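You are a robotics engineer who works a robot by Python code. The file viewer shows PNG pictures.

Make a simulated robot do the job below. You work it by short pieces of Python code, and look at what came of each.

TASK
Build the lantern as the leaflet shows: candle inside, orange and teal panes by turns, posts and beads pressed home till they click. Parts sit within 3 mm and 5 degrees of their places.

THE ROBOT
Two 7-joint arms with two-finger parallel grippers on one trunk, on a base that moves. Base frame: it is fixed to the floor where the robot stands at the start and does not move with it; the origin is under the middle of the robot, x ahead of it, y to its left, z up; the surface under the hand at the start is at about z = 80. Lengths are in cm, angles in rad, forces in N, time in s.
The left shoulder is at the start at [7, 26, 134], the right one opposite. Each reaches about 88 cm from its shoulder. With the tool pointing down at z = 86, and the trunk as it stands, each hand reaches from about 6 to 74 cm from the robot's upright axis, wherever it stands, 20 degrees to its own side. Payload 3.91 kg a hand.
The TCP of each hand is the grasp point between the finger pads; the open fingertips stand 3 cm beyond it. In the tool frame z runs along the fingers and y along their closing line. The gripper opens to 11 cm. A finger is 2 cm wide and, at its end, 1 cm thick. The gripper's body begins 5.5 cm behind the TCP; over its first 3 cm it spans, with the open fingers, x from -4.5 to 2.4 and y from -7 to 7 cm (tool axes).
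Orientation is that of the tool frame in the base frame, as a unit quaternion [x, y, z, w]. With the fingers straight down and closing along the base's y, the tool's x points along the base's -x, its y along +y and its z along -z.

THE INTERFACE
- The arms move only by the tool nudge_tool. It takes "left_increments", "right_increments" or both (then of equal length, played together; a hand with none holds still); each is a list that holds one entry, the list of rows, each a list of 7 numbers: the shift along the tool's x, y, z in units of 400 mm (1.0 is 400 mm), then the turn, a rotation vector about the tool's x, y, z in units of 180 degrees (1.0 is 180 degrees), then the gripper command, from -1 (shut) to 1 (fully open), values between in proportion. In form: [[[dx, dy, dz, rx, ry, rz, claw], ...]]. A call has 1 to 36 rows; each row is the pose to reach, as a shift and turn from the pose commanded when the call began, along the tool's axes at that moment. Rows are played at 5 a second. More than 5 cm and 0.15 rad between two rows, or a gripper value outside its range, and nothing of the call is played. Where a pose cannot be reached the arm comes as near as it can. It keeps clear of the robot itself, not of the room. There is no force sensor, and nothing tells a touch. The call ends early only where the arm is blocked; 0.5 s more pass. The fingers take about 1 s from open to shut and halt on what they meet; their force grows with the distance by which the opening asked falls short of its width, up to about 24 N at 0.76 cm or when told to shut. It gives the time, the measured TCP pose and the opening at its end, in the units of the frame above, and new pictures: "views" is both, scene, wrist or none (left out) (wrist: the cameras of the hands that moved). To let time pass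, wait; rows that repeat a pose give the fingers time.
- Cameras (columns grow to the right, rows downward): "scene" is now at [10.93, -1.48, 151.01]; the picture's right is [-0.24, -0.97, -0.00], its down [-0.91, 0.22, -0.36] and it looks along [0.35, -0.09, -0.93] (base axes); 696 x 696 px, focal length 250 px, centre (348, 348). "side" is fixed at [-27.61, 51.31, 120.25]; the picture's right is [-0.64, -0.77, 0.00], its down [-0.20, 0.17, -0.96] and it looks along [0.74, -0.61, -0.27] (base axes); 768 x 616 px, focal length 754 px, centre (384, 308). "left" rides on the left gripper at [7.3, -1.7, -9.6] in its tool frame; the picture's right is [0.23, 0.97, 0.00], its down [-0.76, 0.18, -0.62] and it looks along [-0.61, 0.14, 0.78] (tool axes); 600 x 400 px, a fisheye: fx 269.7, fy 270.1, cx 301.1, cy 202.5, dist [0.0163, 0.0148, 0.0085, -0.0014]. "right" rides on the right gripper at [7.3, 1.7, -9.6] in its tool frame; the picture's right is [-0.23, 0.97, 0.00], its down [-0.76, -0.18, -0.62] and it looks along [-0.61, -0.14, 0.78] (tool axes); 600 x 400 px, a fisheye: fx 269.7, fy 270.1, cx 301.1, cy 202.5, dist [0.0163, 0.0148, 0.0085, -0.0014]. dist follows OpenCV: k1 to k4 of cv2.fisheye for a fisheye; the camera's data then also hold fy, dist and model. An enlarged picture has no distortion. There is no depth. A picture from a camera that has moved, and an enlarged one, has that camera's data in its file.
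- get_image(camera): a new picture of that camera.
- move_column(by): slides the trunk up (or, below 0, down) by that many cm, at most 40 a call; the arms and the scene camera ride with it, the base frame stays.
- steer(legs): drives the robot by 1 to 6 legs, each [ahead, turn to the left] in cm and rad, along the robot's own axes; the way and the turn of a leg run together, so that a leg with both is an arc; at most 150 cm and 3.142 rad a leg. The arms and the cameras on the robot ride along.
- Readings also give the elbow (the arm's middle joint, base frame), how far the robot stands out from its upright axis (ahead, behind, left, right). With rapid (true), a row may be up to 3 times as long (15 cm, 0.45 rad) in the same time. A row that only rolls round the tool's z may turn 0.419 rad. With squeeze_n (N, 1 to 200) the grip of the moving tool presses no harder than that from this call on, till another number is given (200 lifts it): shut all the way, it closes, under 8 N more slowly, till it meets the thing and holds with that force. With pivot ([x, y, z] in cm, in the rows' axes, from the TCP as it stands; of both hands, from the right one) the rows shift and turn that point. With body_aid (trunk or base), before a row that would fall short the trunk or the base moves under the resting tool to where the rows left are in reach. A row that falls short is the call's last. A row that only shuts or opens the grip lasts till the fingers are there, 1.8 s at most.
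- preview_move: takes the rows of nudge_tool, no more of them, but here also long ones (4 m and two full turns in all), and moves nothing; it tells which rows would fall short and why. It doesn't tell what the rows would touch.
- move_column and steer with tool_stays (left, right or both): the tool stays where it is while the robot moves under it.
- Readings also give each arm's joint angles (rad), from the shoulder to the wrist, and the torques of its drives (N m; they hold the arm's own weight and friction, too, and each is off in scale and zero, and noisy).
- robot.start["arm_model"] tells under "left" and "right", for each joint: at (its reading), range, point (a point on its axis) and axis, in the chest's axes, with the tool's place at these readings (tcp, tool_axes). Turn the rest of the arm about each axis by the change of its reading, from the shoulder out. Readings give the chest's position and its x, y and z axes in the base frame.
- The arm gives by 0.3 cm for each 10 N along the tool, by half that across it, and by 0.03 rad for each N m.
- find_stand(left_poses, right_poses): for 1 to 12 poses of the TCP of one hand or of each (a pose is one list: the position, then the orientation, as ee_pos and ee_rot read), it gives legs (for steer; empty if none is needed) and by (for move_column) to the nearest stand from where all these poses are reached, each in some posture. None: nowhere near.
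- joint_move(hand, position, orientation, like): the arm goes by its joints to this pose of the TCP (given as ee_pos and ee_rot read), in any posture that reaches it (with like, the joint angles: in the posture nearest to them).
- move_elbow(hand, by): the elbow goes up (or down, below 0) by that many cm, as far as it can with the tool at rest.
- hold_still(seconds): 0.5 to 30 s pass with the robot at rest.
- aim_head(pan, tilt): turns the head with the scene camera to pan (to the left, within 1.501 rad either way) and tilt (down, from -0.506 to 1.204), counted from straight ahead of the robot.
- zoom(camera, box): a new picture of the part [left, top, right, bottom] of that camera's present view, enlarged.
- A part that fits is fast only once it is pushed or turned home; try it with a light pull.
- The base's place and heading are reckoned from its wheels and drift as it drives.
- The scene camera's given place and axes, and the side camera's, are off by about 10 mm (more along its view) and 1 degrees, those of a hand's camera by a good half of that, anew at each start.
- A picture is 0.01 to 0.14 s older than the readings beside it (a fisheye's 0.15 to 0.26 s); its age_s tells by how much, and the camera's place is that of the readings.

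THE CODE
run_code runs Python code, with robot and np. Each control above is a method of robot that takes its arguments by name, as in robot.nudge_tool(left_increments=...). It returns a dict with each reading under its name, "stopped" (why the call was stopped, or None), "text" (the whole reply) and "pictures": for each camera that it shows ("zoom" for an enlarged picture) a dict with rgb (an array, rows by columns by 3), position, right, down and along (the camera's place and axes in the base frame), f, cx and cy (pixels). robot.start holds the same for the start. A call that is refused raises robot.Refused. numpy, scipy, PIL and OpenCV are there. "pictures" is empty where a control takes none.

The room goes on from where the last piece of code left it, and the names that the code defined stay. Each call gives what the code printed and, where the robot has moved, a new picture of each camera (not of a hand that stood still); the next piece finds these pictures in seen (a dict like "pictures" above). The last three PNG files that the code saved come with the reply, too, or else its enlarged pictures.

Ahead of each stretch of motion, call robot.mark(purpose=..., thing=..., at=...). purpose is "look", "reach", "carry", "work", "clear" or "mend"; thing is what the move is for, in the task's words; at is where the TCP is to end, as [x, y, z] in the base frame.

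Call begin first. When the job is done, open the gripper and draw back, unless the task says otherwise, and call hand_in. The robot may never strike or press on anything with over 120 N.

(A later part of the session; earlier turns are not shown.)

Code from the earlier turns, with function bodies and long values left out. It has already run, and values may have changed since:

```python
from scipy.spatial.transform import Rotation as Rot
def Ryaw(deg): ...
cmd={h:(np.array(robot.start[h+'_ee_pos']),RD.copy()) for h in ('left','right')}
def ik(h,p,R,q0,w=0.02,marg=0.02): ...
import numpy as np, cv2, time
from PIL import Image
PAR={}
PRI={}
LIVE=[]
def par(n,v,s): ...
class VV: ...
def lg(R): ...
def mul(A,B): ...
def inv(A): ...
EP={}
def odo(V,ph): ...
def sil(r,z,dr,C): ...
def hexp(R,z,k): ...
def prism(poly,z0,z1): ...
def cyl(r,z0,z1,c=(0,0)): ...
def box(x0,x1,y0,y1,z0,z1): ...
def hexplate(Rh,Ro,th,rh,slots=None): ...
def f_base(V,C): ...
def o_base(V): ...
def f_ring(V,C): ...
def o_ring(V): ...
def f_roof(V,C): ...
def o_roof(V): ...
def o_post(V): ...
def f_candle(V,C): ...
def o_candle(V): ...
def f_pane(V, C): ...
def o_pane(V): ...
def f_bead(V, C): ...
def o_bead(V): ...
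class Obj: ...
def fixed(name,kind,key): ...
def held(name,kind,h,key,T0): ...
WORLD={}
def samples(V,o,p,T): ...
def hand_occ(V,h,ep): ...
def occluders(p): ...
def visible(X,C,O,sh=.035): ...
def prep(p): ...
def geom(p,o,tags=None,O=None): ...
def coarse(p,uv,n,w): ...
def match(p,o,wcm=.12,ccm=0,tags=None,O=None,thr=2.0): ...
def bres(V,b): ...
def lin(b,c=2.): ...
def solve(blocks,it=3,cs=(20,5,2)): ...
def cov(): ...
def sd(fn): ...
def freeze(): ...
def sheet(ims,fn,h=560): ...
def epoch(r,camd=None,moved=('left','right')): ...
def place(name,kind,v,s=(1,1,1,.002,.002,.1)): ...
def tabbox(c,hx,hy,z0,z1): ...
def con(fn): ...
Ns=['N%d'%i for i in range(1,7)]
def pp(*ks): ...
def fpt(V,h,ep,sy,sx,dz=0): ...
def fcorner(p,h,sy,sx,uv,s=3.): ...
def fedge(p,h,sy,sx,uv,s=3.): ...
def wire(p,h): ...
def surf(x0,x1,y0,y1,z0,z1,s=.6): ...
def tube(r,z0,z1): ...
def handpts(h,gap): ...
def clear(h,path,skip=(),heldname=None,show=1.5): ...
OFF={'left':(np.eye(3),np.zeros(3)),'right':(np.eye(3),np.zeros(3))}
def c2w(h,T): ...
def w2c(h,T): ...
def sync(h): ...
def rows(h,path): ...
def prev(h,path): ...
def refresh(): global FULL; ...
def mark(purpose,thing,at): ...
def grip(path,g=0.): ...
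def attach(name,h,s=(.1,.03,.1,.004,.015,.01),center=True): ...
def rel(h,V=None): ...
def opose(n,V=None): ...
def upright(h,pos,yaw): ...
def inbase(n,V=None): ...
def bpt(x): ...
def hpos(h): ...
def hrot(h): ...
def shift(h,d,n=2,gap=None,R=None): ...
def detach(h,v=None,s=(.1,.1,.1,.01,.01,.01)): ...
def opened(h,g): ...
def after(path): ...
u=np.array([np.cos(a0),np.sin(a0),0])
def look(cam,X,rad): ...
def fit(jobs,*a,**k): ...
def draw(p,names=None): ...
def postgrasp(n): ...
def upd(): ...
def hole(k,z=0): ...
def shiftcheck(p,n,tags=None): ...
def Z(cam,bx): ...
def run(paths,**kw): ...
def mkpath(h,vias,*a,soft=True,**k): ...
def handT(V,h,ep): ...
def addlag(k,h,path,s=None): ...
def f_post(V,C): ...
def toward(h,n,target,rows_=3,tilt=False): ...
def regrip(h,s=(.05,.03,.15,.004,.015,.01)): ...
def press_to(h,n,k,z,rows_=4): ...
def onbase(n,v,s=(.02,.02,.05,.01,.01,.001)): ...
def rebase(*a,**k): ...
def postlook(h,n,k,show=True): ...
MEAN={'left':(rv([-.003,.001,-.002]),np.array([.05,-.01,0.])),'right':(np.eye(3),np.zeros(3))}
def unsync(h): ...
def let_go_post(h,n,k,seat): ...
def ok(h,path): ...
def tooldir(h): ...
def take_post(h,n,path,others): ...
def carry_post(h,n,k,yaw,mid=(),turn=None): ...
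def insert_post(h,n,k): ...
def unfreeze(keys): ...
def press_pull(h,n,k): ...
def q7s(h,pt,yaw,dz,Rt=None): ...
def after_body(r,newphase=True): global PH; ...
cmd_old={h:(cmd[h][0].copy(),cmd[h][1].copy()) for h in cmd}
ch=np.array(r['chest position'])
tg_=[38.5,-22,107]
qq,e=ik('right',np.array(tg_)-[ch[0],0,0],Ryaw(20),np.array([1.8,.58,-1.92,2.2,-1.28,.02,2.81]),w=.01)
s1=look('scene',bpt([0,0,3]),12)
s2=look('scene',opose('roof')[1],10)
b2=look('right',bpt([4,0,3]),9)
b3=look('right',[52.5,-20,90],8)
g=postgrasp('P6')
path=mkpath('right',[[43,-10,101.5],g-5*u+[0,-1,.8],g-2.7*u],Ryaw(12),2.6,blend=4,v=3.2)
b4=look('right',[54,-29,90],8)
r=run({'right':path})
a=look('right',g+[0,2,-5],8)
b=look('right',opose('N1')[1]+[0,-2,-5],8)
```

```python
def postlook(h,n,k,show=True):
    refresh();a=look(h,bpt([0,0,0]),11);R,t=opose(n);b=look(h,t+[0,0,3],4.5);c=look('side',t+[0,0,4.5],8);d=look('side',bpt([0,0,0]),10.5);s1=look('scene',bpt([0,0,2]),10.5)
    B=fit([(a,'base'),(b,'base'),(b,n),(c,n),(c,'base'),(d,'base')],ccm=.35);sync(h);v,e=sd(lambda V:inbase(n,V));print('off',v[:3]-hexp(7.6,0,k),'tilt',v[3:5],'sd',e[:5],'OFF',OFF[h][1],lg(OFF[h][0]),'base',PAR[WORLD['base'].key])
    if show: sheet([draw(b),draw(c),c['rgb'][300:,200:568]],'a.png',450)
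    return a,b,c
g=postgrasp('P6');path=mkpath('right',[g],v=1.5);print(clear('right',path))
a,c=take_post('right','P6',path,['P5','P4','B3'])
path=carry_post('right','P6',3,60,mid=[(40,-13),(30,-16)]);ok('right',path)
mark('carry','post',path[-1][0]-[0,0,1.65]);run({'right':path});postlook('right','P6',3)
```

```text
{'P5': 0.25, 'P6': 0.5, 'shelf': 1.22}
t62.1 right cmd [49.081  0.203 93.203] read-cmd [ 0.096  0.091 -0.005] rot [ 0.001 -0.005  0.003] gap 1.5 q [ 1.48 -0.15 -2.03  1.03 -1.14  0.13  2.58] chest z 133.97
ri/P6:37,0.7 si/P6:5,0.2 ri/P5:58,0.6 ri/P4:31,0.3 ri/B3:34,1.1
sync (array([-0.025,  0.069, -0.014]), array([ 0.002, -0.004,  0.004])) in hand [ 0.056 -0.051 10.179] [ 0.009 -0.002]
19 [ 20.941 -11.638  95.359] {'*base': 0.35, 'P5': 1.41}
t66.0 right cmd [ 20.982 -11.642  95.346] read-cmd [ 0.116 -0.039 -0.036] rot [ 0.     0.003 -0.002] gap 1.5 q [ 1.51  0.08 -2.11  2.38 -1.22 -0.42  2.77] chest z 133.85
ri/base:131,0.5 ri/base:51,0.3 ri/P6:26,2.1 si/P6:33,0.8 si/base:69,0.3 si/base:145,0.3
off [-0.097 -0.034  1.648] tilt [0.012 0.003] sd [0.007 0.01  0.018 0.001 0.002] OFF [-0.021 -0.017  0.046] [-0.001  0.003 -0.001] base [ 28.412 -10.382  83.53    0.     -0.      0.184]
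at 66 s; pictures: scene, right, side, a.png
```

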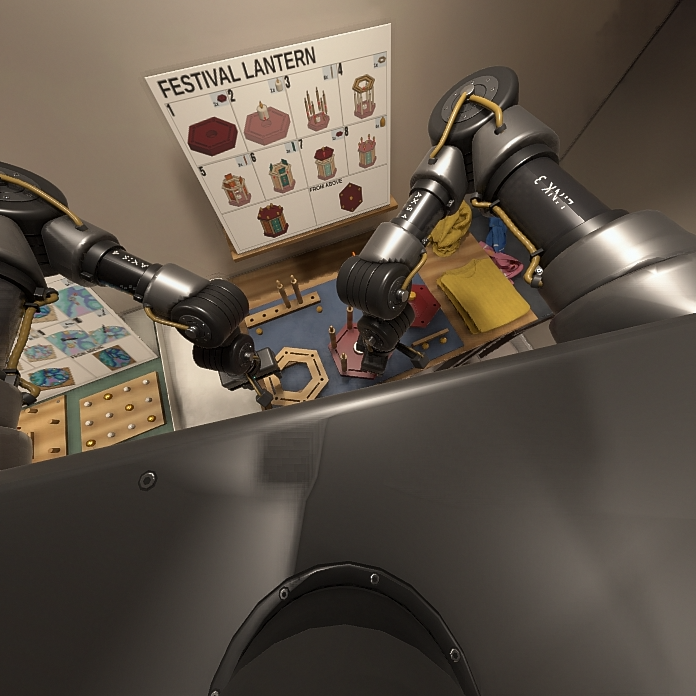

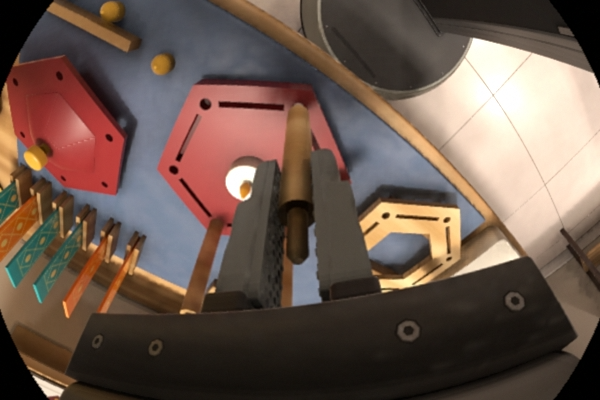

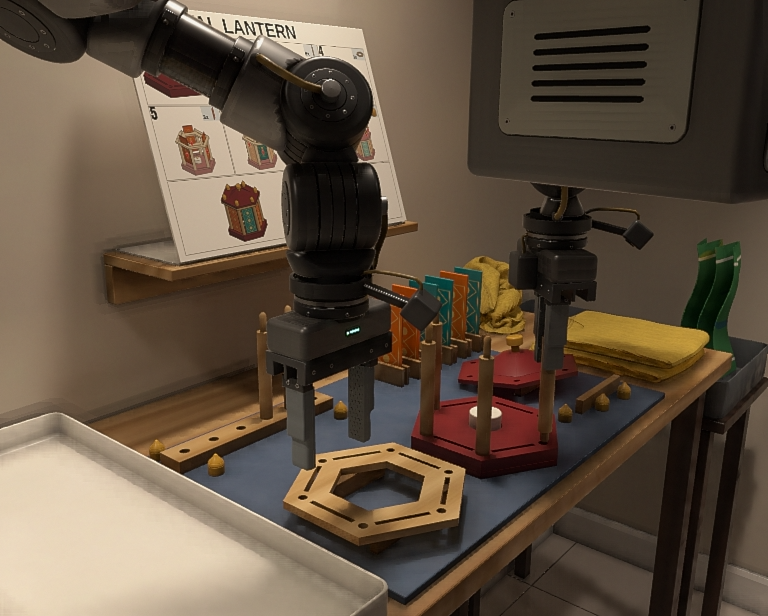

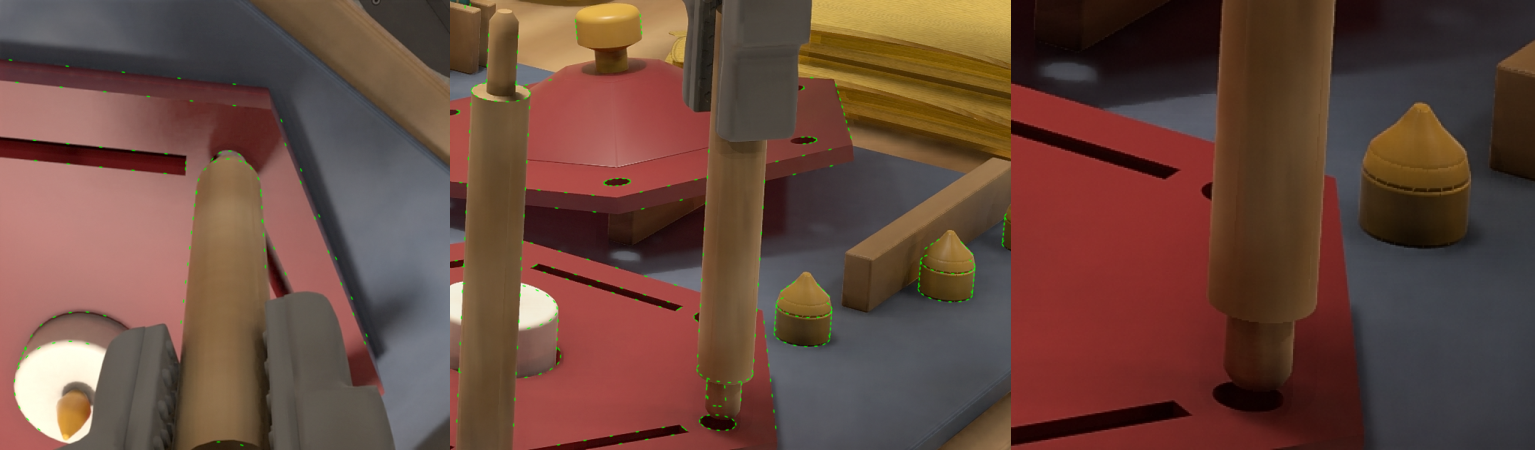

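```python
LIVE[:]=[];regrip('right',(.1,.06,.15,.01,.015,.01));a,b,c=postlook('right','P6',3,False);a,b,c=postlook('right','P6',3);print(rel('right')[1],lg(rel('right')[0]@np.diag([1,-1,-1.])));pp('right','r31')
Image.fromarray(draw(b)).save('b.png')
```

```text
ri/base:130,0.5 ri/base:51,0.4 ri/P6:24,0.8 si/P6:34,0.6 si/base:68,0.3 si/base:145,0.3
off [-0.1   -0.039  1.58 ] tilt [0.011 0.008] sd [0.007 0.011 0.012 0.002 0.002] OFF [-0.002 -0.024  0.157] [ 0.     0.004 -0.001] base [ 28.412 -10.382  83.531   0.     -0.      0.184]
ri/base:130,0.5 ri/base:51,0.3 ri/P6:24,0.8 si/P6:34,0.7 si/base:70,0.3 si/base:145,0.3
off [-0.1   -0.039  1.579] tilt [0.011 0.008] sd [0.007 0.011 0.012 0.002 0.002] OFF [ 0.002 -0.02   0.165] [-0.     0.004 -0.002] base [ 28.412 -10.382  83.531   0.     -0.      0.184]
[ 0.125  0.006 10.405] [-0.007  0.001 -2.924]
right [ 0.175 -0.205  0.93   0.001 -0.002  0.008] +- [0.02  0.024 0.03  0.001 0.001 0.001]
r31 [-0.051  0.02   0.183 -0.     0.001  0.001] +- [0.032 0.036 0.034 0.001 0.001 0.001]
at 66 s; pictures: a.png, b.png
```

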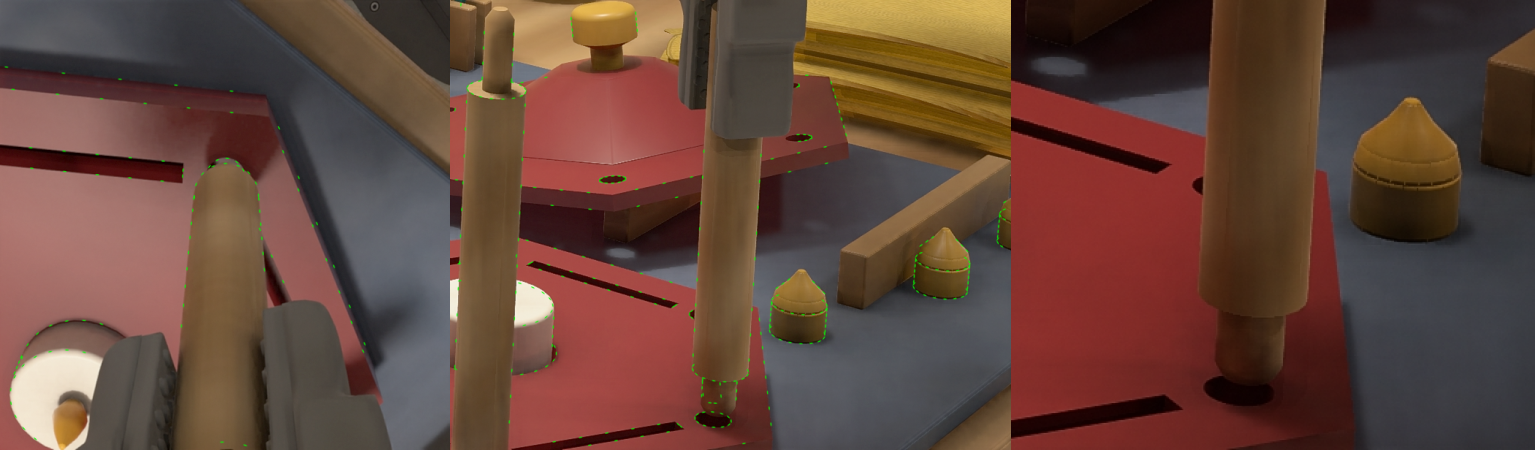

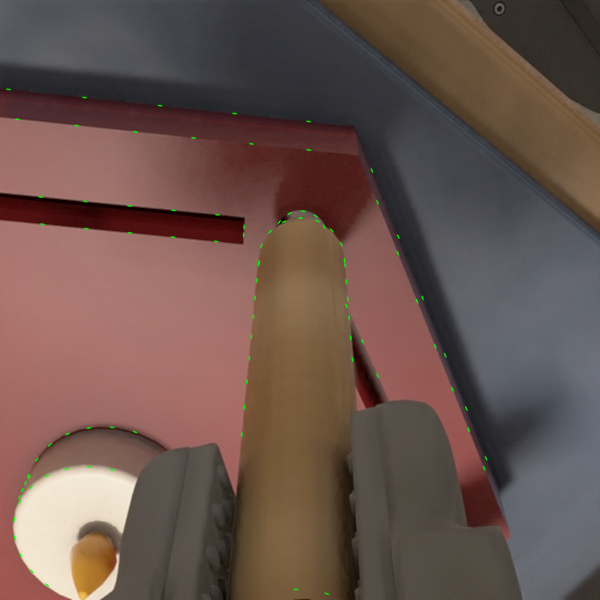

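```python
def addlag(k,h,path,s=None):
    EP.setdefault(-k-1,dict(EP[k]));P=[x[0] for x in path[-3:]];d=P[0]-P[-1];n=np.linalg.norm(d)
    if n<1e-3: return
    s=s or .4*np.linalg.norm(P[-2]-P[-1])+.22*np.linalg.norm(P[0]-P[-2])+.005
    U=np.linalg.svd(d[:,None]/n)[0];U[:,0]=d/n
    key='lag%s%d'%(h[0],k);par(key,np.zeros(3),[s,.15*s,.15*s]);EP[-k-1][h]=dict(EP[k][h],lag=key,lagM=U)
PRI['lagr31'][1][:]=[.15,.025,.025];LIVE[:]=[];regrip('right',(.1,.06,.15,.01,.015,.01));postlook('right','P6',3,False);pp('lagr31','r31');print(rel('right')[1])
def yawof(h): f=tooldir(h);return np.degrees(np.arctan2(f[1],f[0]))
def insert_post(h,n,k):
    for it in range(2):
        v=inbase(n);off=v[:3]-hexp(7.6,0,k)
        if np.hypot(*off[:2])<.11 and np.hypot(*v[3:5])<.01: break
        freeze();R1,p1=upright(h,hole(k,max(1.3,off[2]-.3)),yawof(h))
        run({h:mkpath(h,[p1],R1 if np.hypot(*v[3:5])>.006 else None,n=2) if np.hypot(*v[3:5])>.006 else toward(h,n,hole(k,max(1.3,off[2]-.3)),2)});postlook(h,n,k,False)
    freeze();mark('work','post',hpos(h)-[0,0,inbase(n)[2]])
    r=run({h:press_to(h,n,k,-.05)});regrip(h);rebase();postlook(h,n,k);freeze();return r
r=insert_post('right','P6',3)
```

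```text
ri/base:130,0.5 ri/base:51,0.5 ri/P6:24,0.4 si/P6:33,0.6 si/base:69,0.3 si/base:146,0.3
off [-0.095 -0.05   1.57 ] tilt [0.011 0.009] sd [0.012 0.022 0.016 0.002 0.002] OFF [ 0.028 -0.026  0.048] [ 0.001  0.005 -0.001] base [ 28.411 -10.382  83.531   0.     -0.      0.184]
lagr31 [ 0.228 -0.013  0.026] +- [0.049 0.022 0.018]
r31 [-0.028  0.017  0.07   0.     0.002  0.001] +- [0.034 0.038 0.045 0.001 0.001 0.001]
[ 0.142  0.015 10.296]
t67.0 right cmd [ 20.975 -11.686  95.078] read-cmd [ 0.046 -0.031 -0.116] rot [-0.003  0.002 -0.001] gap 1.5 q [ 1.5   0.08 -2.12  2.39 -1.22 -0.45  2.77] chest z 133.84
ri/base:128,0.6 ri/base:50,0.4 ri/P6:25,0.3 si/P6:33,0.8 si/base:74,0.2 si/base:142,0.3
off [ 0.042 -0.063  1.197] tilt [-0.001  0.004] sd [0.006 0.008 0.012 0.001 0.002] OFF [ 0.067 -0.035 -0.108] [-0.003  0.002 -0.001] base [ 28.41  -10.383  83.531   0.     -0.      0.184]
move [-0.052  0.054 -1.247]
t68.3 right cmd [ 20.922 -11.632  93.831] read-cmd [0.017 0.017 0.027] rot [-0.003  0.004 -0.001] gap 1.5 q [ 1.47  0.08 -2.13  2.36 -1.22 -0.47  2.74] chest z 133.84
ri/base:121,0.5 ri/base:41,0.3 ri/P6:25,0.3 si/P6:27,0.7 si/base:67,0.2 si/base:128,0.3
off [-0.017  0.032  0.06 ] tilt [-0.     0.003] sd [0.009 0.011 0.012 0.002 0.002] OFF [ 0.022 -0.007  0.016] [-0.002  0.003 -0.002] base [ 28.385 -10.383  83.536   0.     -0.      0.182]
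at 68 s; pictures: scene, right, side, a.png
```

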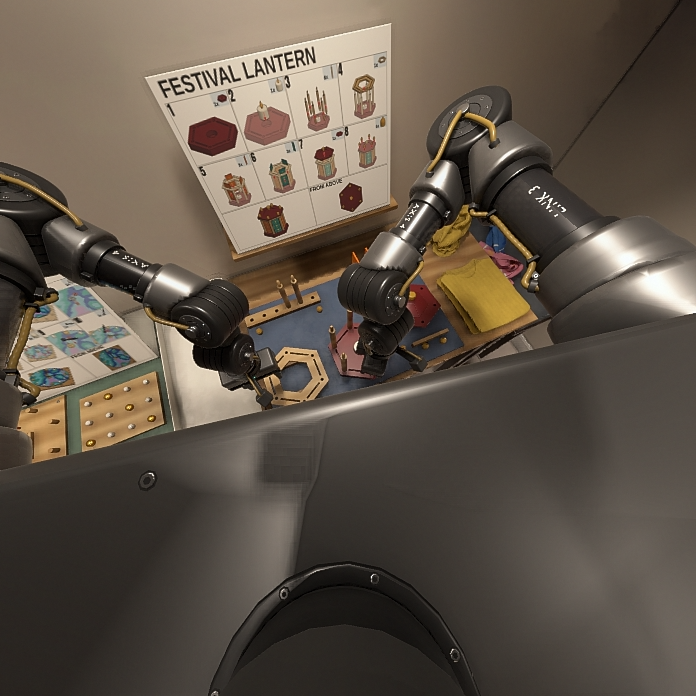

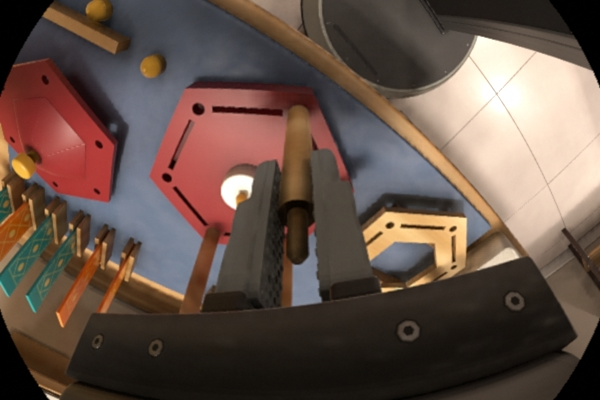

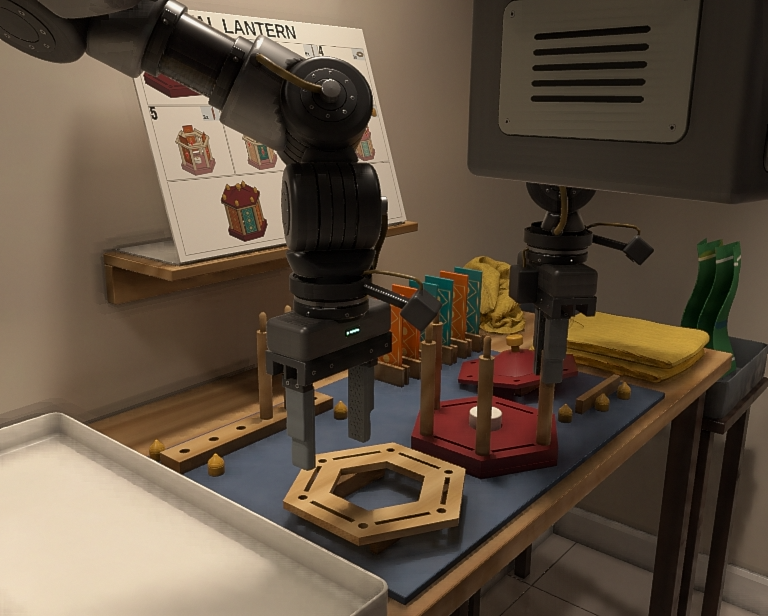

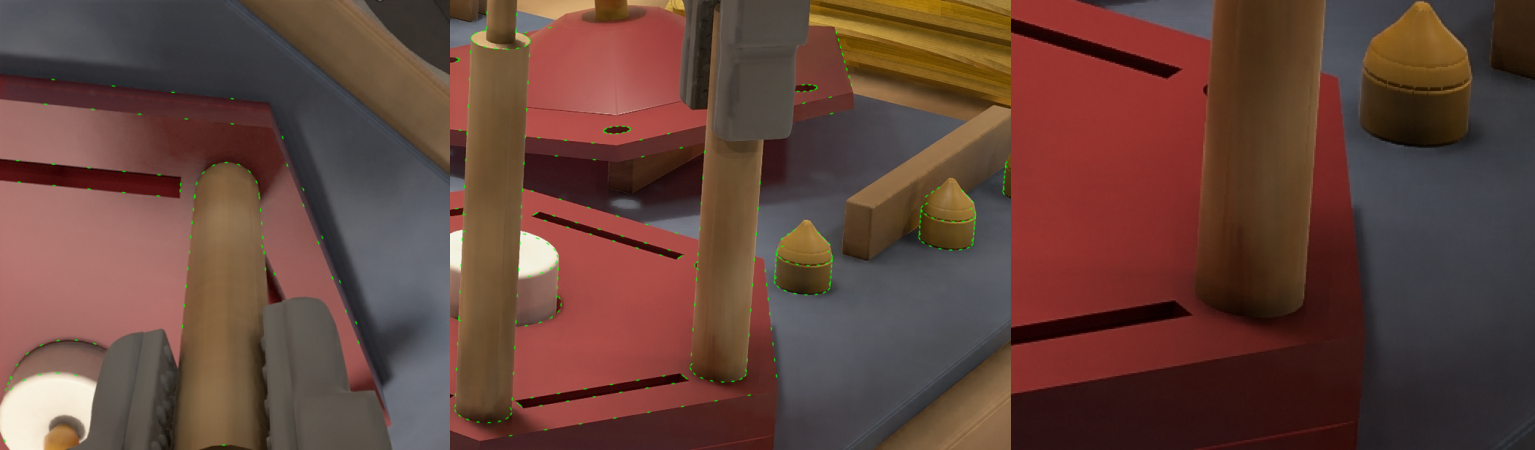

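```python
def holds(n,k):
    lift=hole(k)[2]-PAR['base_0'][2];out=inbase(n)[2];return out<.045 and lift>.08
seat=press_pull('right','P6',3)
assert holds('P6',3)
let_go_post('right','P6',3,seat)
g=postgrasp('P5');p0=hpos('right')
path=mkpath('right',[p0+[0,0,7.6],[37,-2,101.4],g-4.4*u+[0,0,.5],g],Ryaw(12),None,blend=3,rs=(.15,.75),v=3.2)
print(len(path),clear('right',path));ok('right',path)
a,c=take_post('right','P5',path,['P4','B3']);sheet([draw(a)],'b.png',400)
```

```text
t70.0 right cmd [ 20.922 -11.632  94.024] read-cmd [-0.041 -0.047 -0.185] rot [-0.001  0.009  0.001] gap 1.5 q [ 1.47  0.08 -2.13  2.36 -1.22 -0.47  2.74] chest z 133.84
ri/base:122,0.4 ri/base:41,0.3 ri/P6:24,0.6 si/P6:26,0.5 si/base:67,0.2 si/base:129,0.3
off [-0.007 -0.01   0.01 ] tilt [-0.002 -0.002] sd [0.01  0.013 0.013 0.002 0.002] OFF [-0.053 -0.057 -0.2  ] [-0.002  0.011  0.   ] base [ 28.175 -10.456  83.649  -0.004   0.012   0.175]
ri/base:123,0.4 ri/base:41,0.3 ri/P6:25,0.5 si/P6:26,0.4 si/base:67,0.2 si/base:129,0.3
off [-0.003 -0.004  0.009] tilt [-0.003 -0.002] sd [0.01  0.013 0.013 0.002 0.002] OFF [-0.061 -0.054 -0.2  ] [-0.002  0.011  0.   ] base [ 28.169 -10.451  83.652  -0.004   0.012   0.175]
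hole lift 0.209619077129787 post out 0.00902125978890922
t71.1 right cmd [ 20.922 -11.632  93.724] read-cmd [0.015 0.059 0.057] rot [-0.     0.002  0.   ] gap 2.6 q [ 1.46  0.08 -2.13  2.35 -1.22 -0.48  2.74] chest z 133.85
P6 in base [-0.005 -0.002  0.011 -0.001  0.     0.   ] base [ 28.158 -10.484  83.533   0.     -0.      0.175]
17 {'P4': 0.26, 'P6': 0.41, 'P5': 0.51, 'shelf': 1.28}
t75.2 right cmd [48.298  4.117 93.136] read-cmd [ 0.177 -0.055 -0.113] rot [0.001 0.    0.002] gap 1.48 q [ 1.47 -0.26 -2.07  0.92 -1.13  0.2   2.61] chest z 133.73
ri/P5:43,0.8 ri/P4:56,0.5 ri/B3:35,0.7
sync (array([ 0.079, -0.044, -0.129]), array([ 0.001, -0.001,  0.002])) in hand [ 0.011  0.033 10.06 ] [0.012 0.002]
at 75 s; pictures: scene, right, side, a.png, b.png
```

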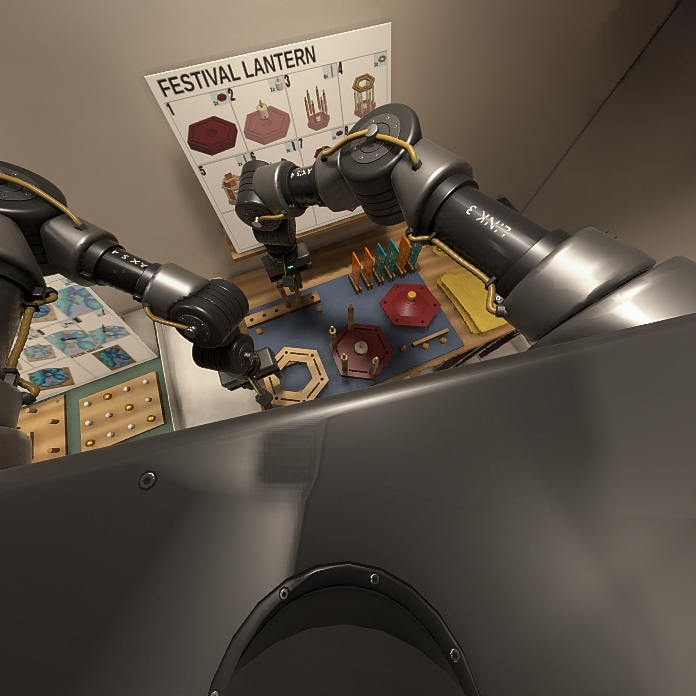

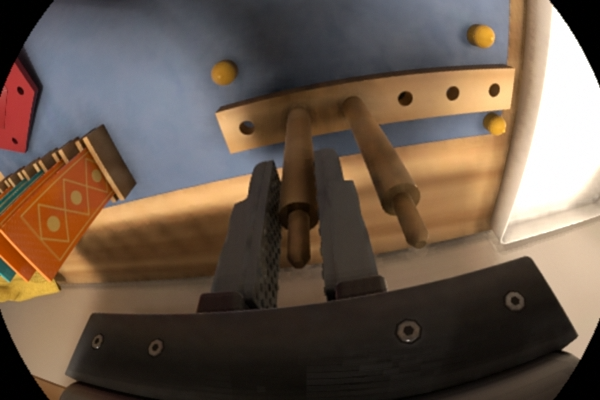

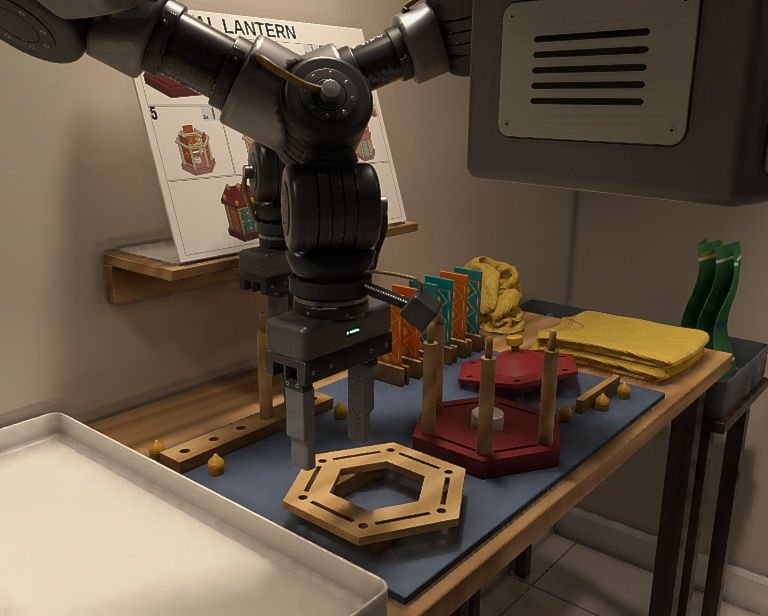

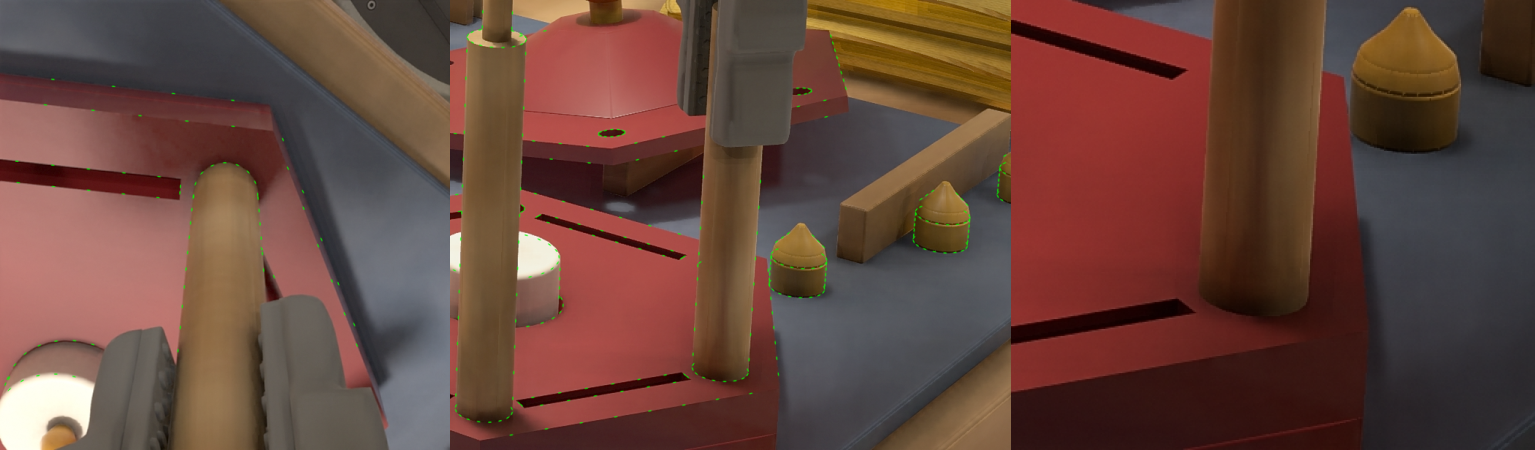

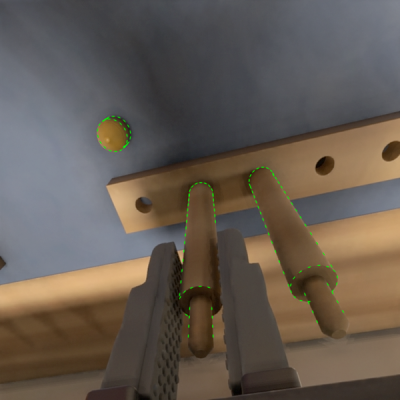

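```python
attach('P5','right',(.08,.04,.06,.006,.008,.01))
path=carry_post('right','P5',4,48,mid=[(40.5,-12),(33,-17.5)]);ok('right',path)
mark('carry','post',path[-1][0]-[0,0,1.65]);run({'right':path});a,b,c=postlook('right','P5',4,False);sheet([draw(b),draw(c)],'b.png',400)
r=insert_post('right','P5',4)
```

```text
18 [ 25.62  -17.558  95.24 ] {'*base': 0.35, 'P4': 1.45}
t79.2 right cmd [ 25.662 -17.562  95.227] read-cmd [0.01  0.047 0.03 ] rot [-0.001  0.     0.001] gap 1.48 q [ 1.52  0.35 -2.1   2.33 -1.19 -0.39  2.65] chest z 134.1
ri/base:102,0.5 ri/base:56,0.5 ri/P5:23,2.8 si/P5:14,0.6 si/base:30,0.3 si/base:129,0.3
off [-0.019  0.035  1.695] tilt [-0.001  0.01 ] sd [0.01  0.017 0.014 0.002 0.002] OFF [-0.055  0.07  -0.035] [-0.004 -0.002 -0.   ] base [ 28.155 -10.482  83.535   0.     -0.      0.174]
move [ 0.025 -0.03  -1.745]
t80.3 right cmd [ 25.687 -17.592  93.482] read-cmd [0.036 0.059 0.092] rot [ 0.001 -0.002  0.003] gap 1.48 q [ 1.48  0.35 -2.11  2.29 -1.18 -0.43  2.6 ] chest z 134.11
ri/base:89,0.5 ri/base:45,0.5 ri/P5:28,0.6 si/P5:11,0.6 si/base:36,0.3 si/base:126,0.2
off [-0.001 -0.035 -0.009] tilt [0.003 0.006] sd [0.01  0.013 0.015 0.002 0.002] OFF [-0.004  0.018  0.132] [ 0.001 -0.002  0.002] base [ 28.158 -10.496  83.534   0.     -0.      0.176]
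at 80 s; pictures: scene, right, side, b.png, a.png
```

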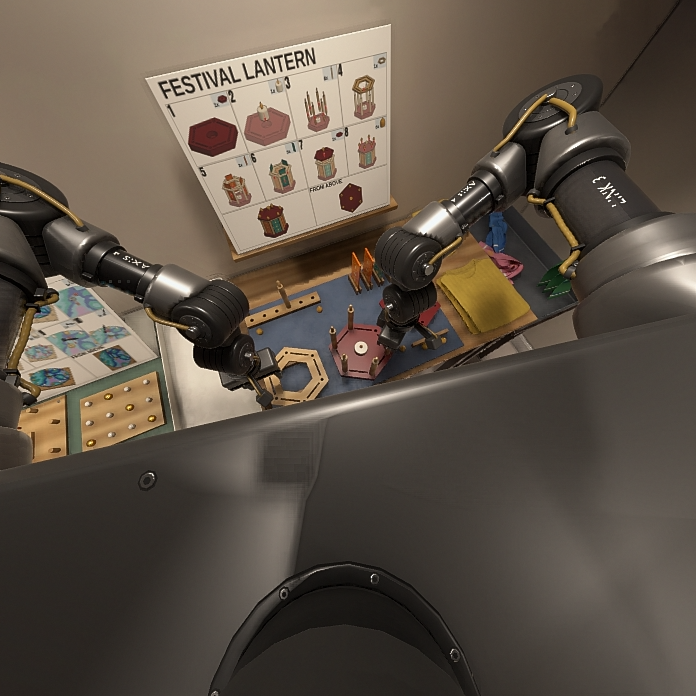

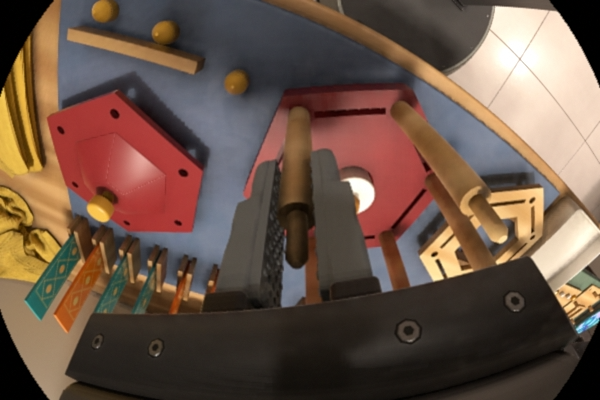

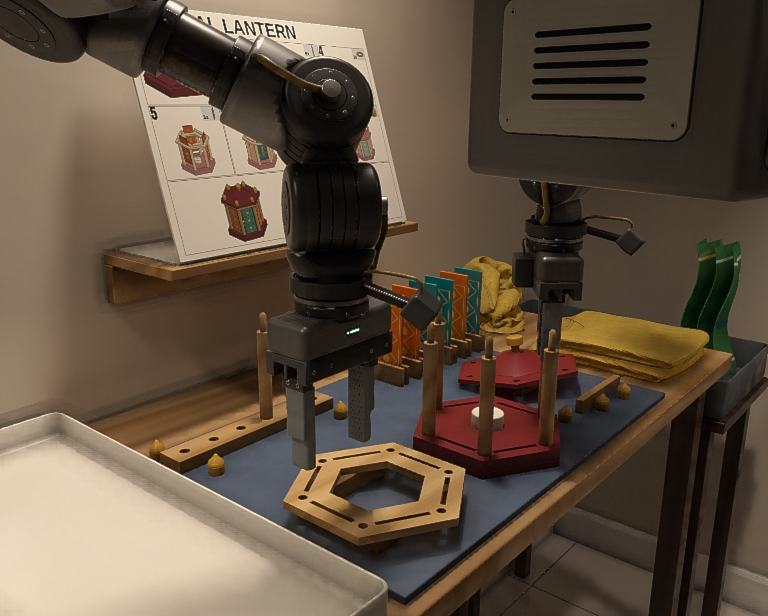

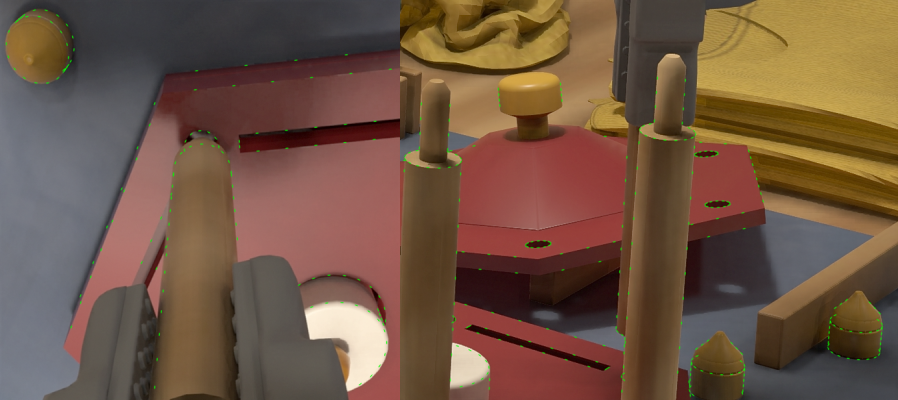

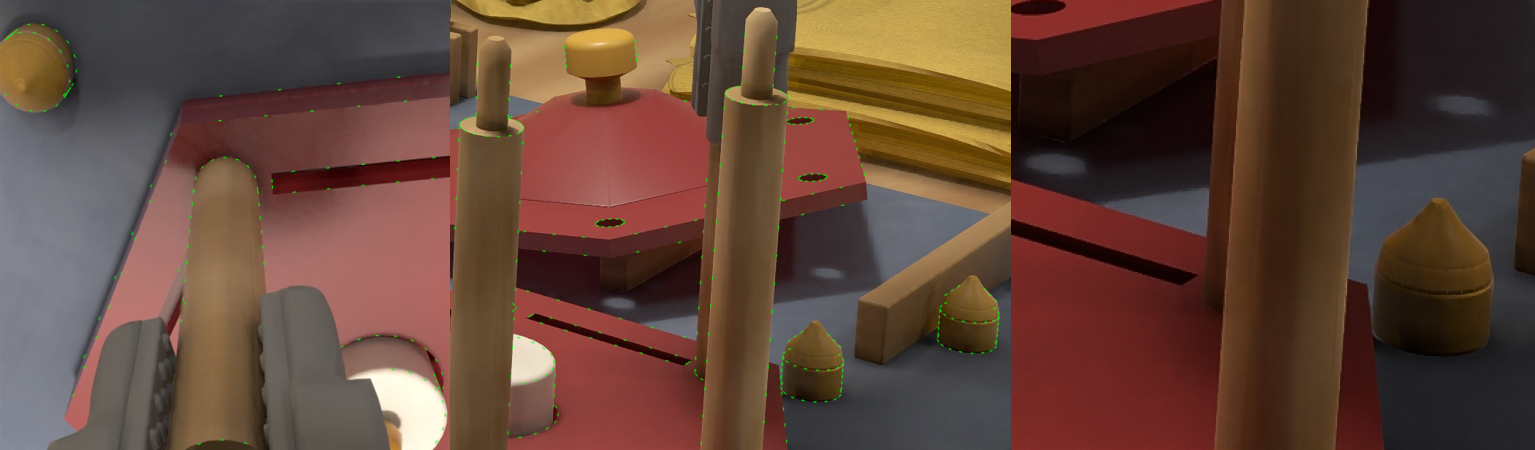

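```python
unfreeze([k for k in PAR if k.startswith('g_P5')])
seat=press_pull('right','P5',4)
assert holds('P5',4)
let_go_post('right','P5',4,seat)
g=postgrasp('P4');p0=hpos('right');f=tooldir('right')
path=mkpath('right',[p0+3.5*f+[0,0,5.],[36,-7,101.6],g-4.4*u+[0,0,.5],g],Ryaw(12),None,blend=3,rs=(.15,.75),v=3.2)
print(len(path),clear('right',path));ok('right',path+mkpath('right',[g+[0,0,4.4],g-4*u+[0,-1,5.4]],start=path[-1]))
def take_post(h,n,path,others):
    g=postgrasp(n);mark('reach','post',g);run({h:grip(path)});attach(n,h,(.1,.08,.1,.015,.015,.01))
    a=look(h,g+[0,0,-5],8);c=look('side',g+[0,0,-4],9)
    fit([(a,n),(c,n)]+[(a,o) for o in others]);print('sync',sync(h),'in hand',rel(h)[1],lg(rel(h)[0]@np.diag([1,-1,-1.]))[:2],opose(n)[1]);LIVE[:]=[];regrip(h,(.08,.08,.06,.01,.01,.01));return a,c
a,c=take_post('right','P4',path,['B3','B2']);sheet([draw(a),draw(c)],'b.png',400)
```

```text
t82.0 right cmd [ 25.687 -17.592  93.86 ] read-cmd [-0.022  0.001 -0.146] rot [-0.008  0.002  0.001] gap 1.48 q [ 1.5   0.34 -2.13  2.29 -1.17 -0.42  2.62] chest z 134.11
ri/base:83,0.4 ri/base:40,0.5 ri/P5:20,1.3 si/P5:8,2.3 si/base:37,0.3 si/base:127,0.3
off [-0.251 -0.151 -0.135] tilt [0.012 0.012] sd [0.016 0.016 0.158 0.004 0.003] OFF [-0.097  0.024 -0.16 ] [-0.01   0.001  0.   ] base [ 28.092 -10.609  83.661  -0.012   0.005   0.173]
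ri/base:82,0.4 ri/base:41,0.4 ri/P5:19,1.1 si/P5:8,2.0 si/base:37,0.3 si/base:128,0.3
off [-0.253 -0.148 -0.137] tilt [0.011 0.012] sd [0.016 0.016 0.158 0.004 0.003] OFF [-0.098  0.017 -0.162] [-0.01   0.001 -0.   ] base [ 28.094 -10.61   83.658  -0.012   0.005   0.173]
hole lift 0.2217426116460075 post out -0.13659516845558528
t83.1 right cmd [ 25.687 -17.592  93.56 ] read-cmd [-0.016  0.159 -0.005] rot [ 0.004 -0.001  0.002] gap 2.6 q [ 1.49  0.35 -2.13  2.29 -1.16 -0.43  2.6 ] chest z 134.12
P5 in base [-0.037 -0.022  0.037 -0.04  -0.021 -0.   ] base [ 28.078 -10.626  83.538   0.     -0.      0.174]
17 {'P5': 0.43, 'P4': 0.51, 'shelf': 1.27, 'P1': 1.43}
t87.4 right cmd [47.557  8.052 93.138] read-cmd [ 0.043  0.079 -0.156] rot [ 0.002 -0.     0.002] gap 1.51 q [ 1.44 -0.38 -2.07  0.77 -1.16  0.23  2.58] chest z 133.87
ri/P4:40,0.5 si/P4:21,0.4 ri/B3:34,0.5 ri/B2:30,0.8
sync (array([-0.082,  0.035, -0.094]), array([0.002, 0.001, 0.002])) in hand [-0.01  -0.02  10.083] [-0.003  0.009] [47.485  8.089 82.961]
at 87 s; pictures: scene, right, side, a.png, b.png
```

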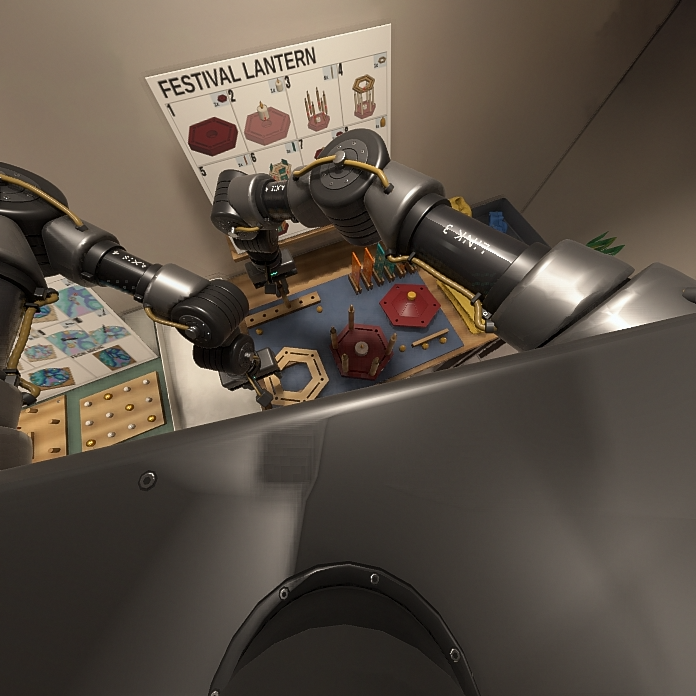

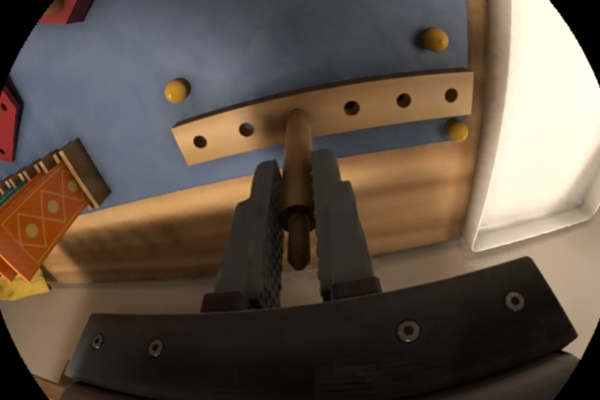

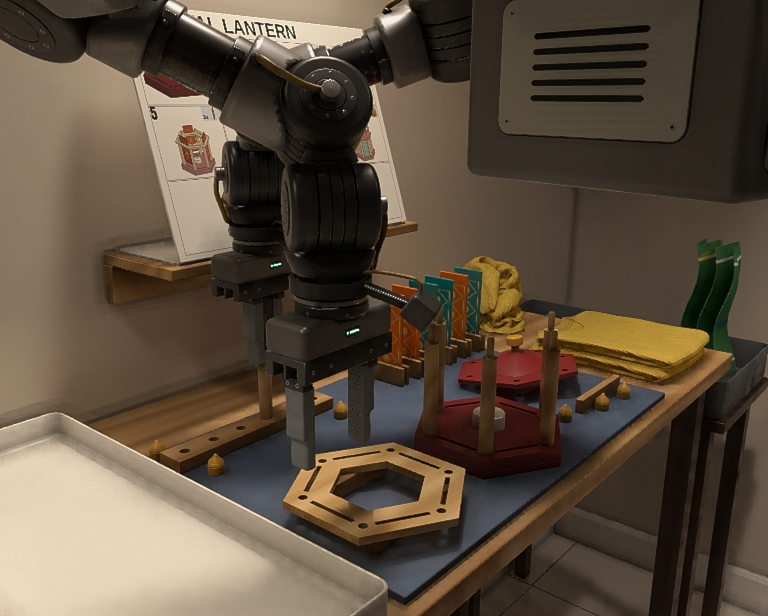

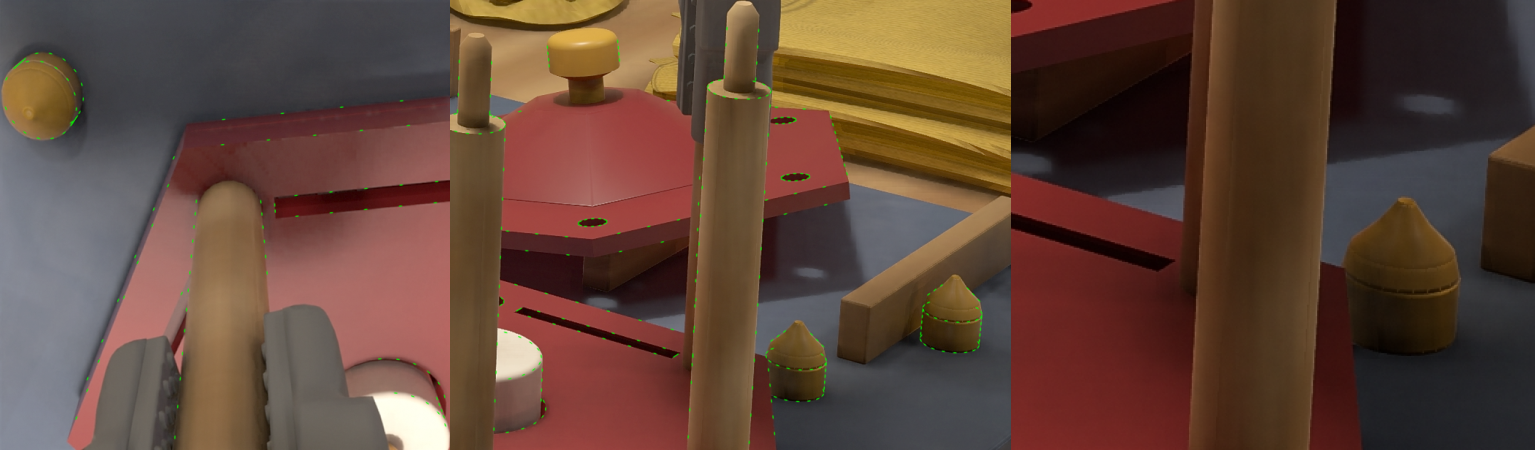

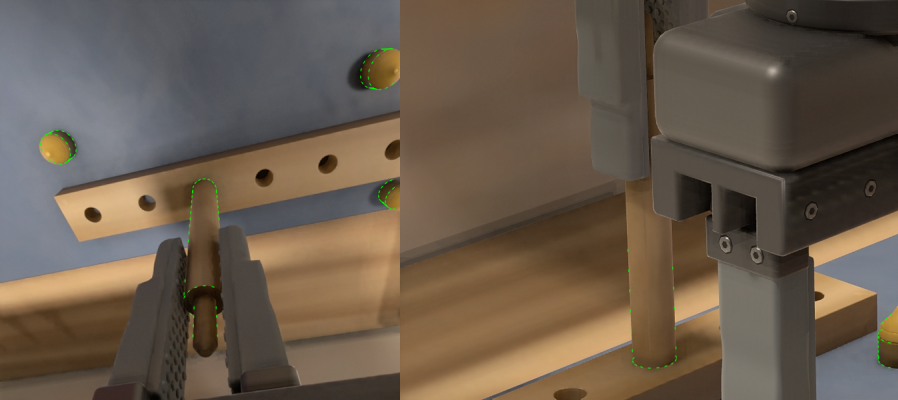

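```python
unfreeze([WORLD['P5'].key]);onbase('P5',np.r_[hexp(7.6,0,4),0,0,0],(.05,.05,.08,.01,.01,.001));refresh()
s1=look('scene',bpt([0,0,4]),12);d=look('side',bpt([0,0,0]),10.5);c=look('side',bpt([0,0,11]),9)
fit([(s1,'base'),(d,'base')]+[(s1,n) for n in('P1','P2','P3','P5','P6')]+[(c,'P5',['peg']),(c,'P6'),(c,'P2')],ccm=0,ws=(.1,.08,.06))
for n,k in(('P1',0),('P3',1),('P2',2),('P6',3),('P5',4)): print(n,inbase(n)-np.r_[hexp(7.6,0,k),0,0,0])
sheet([draw(s1),draw(c)],'a.png',600)
```

```text
sc/base:172,0.2 si/base:127,0.2 sc/P1:58,0.3 sc/P2:58,0.5 sc/P3:60,0.4 sc/P5:58,0.4 sc/P6:57,0.6 si/P5:8,0.5 si/P6:35,0.9 si/P2:34,0.6
P1 [ 0.001  0.004  0.008 -0.    -0.001 -0.   ]
P3 [ 0.004 -0.003  0.012 -0.001 -0.    -0.   ]
P2 [ 0.007 -0.001  0.01  -0.    -0.001 -0.   ]
P6 [-0.008  0.004  0.014  0.001 -0.001  0.   ]
P5 [ 0.002 -0.009 -0.014  0.001 -0.001  0.   ]
at 87 s; pictures: a.png
```

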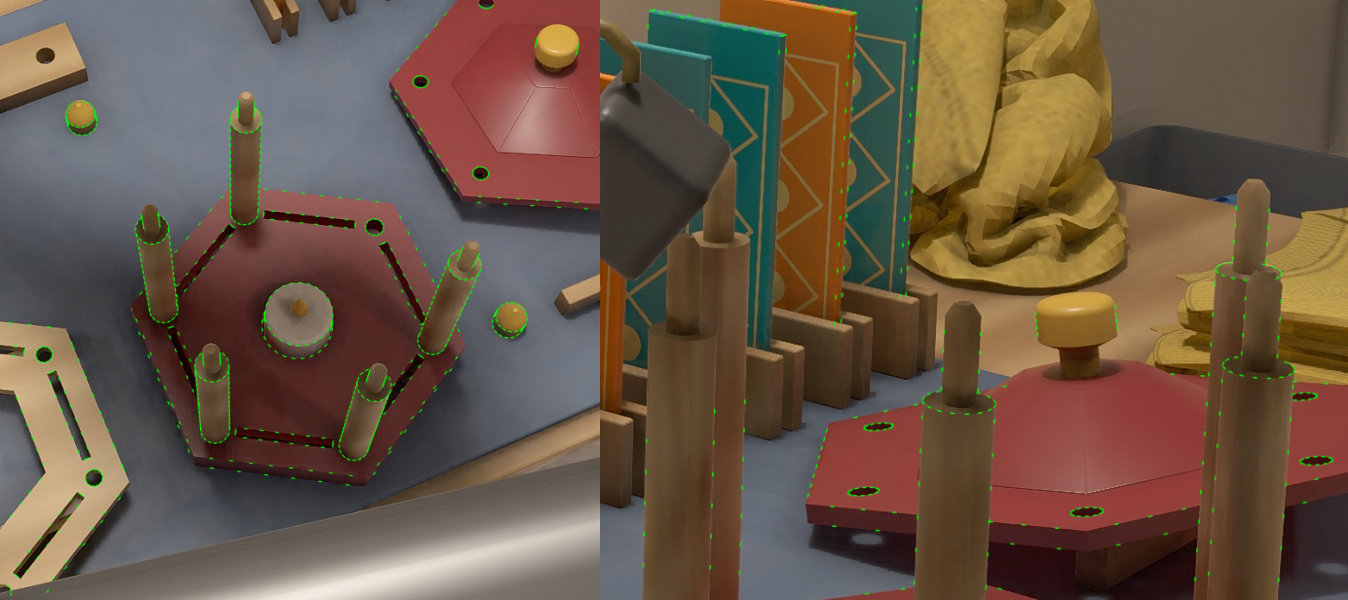

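```python
freeze()
def postlook(h,n,k,show=True):
    refresh();a=look(h,bpt([0,0,0]),11);R,t=opose(n);b=look(h,t+[0,0,3],4.5);d=look('side',bpt([0,0,0]),10.5);s1=look('scene',t+[-2,2,2],8)
    B=fit([(a,'base'),(b,'base'),(b,n),(d,'base'),(s1,'base'),(s1,n)],ccm=.3);sync(h);v,e=sd(lambda V:inbase(n,V));print('off',v[:3]-hexp(7.6,0,k),'tilt',v[3:5],'sd',e[:5],'OFF',OFF[h][1],lg(OFF[h][0]),'base',PAR[WORLD['base'].key])
    if show: sheet([draw(b),draw(s1),draw(d)],'a.png',450)
    return a,b,s1
path=carry_post('right','P4',5,28,mid=[(40.5,-12)]);ok('right',path)
mark('carry','post',path[-1][0]-[0,0,1.65]);run({'right':path});a,b,c=postlook('right','P4',5)
```

```text
17 [ 32.953 -16.502  95.268] {'*base': 0.35}
t91.1 right cmd [ 32.994 -16.506  95.255] read-cmd [-0.097  0.069 -0.07 ] rot [ 0.002 -0.001  0.001] gap 1.51 q [ 1.5   0.4  -1.97  2.09 -1.21 -0.26  2.73] chest z 134.02
ri/base:147,0.4 ri/base:40,0.4 ri/P4:24,0.4 si/base:127,0.2 sc/base:166,0.3 sc/P4:26,0.5
off [-0.042  0.132  1.59 ] tilt [-0.    -0.005] sd [0.021 0.014 0.059 0.004 0.002] OFF [-0.077  0.091 -0.061] [ 0.003 -0.001 -0.   ] base [ 28.084 -10.628  83.536   0.     -0.      0.174]
at 91 s; pictures: scene, right, side, a.png
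```

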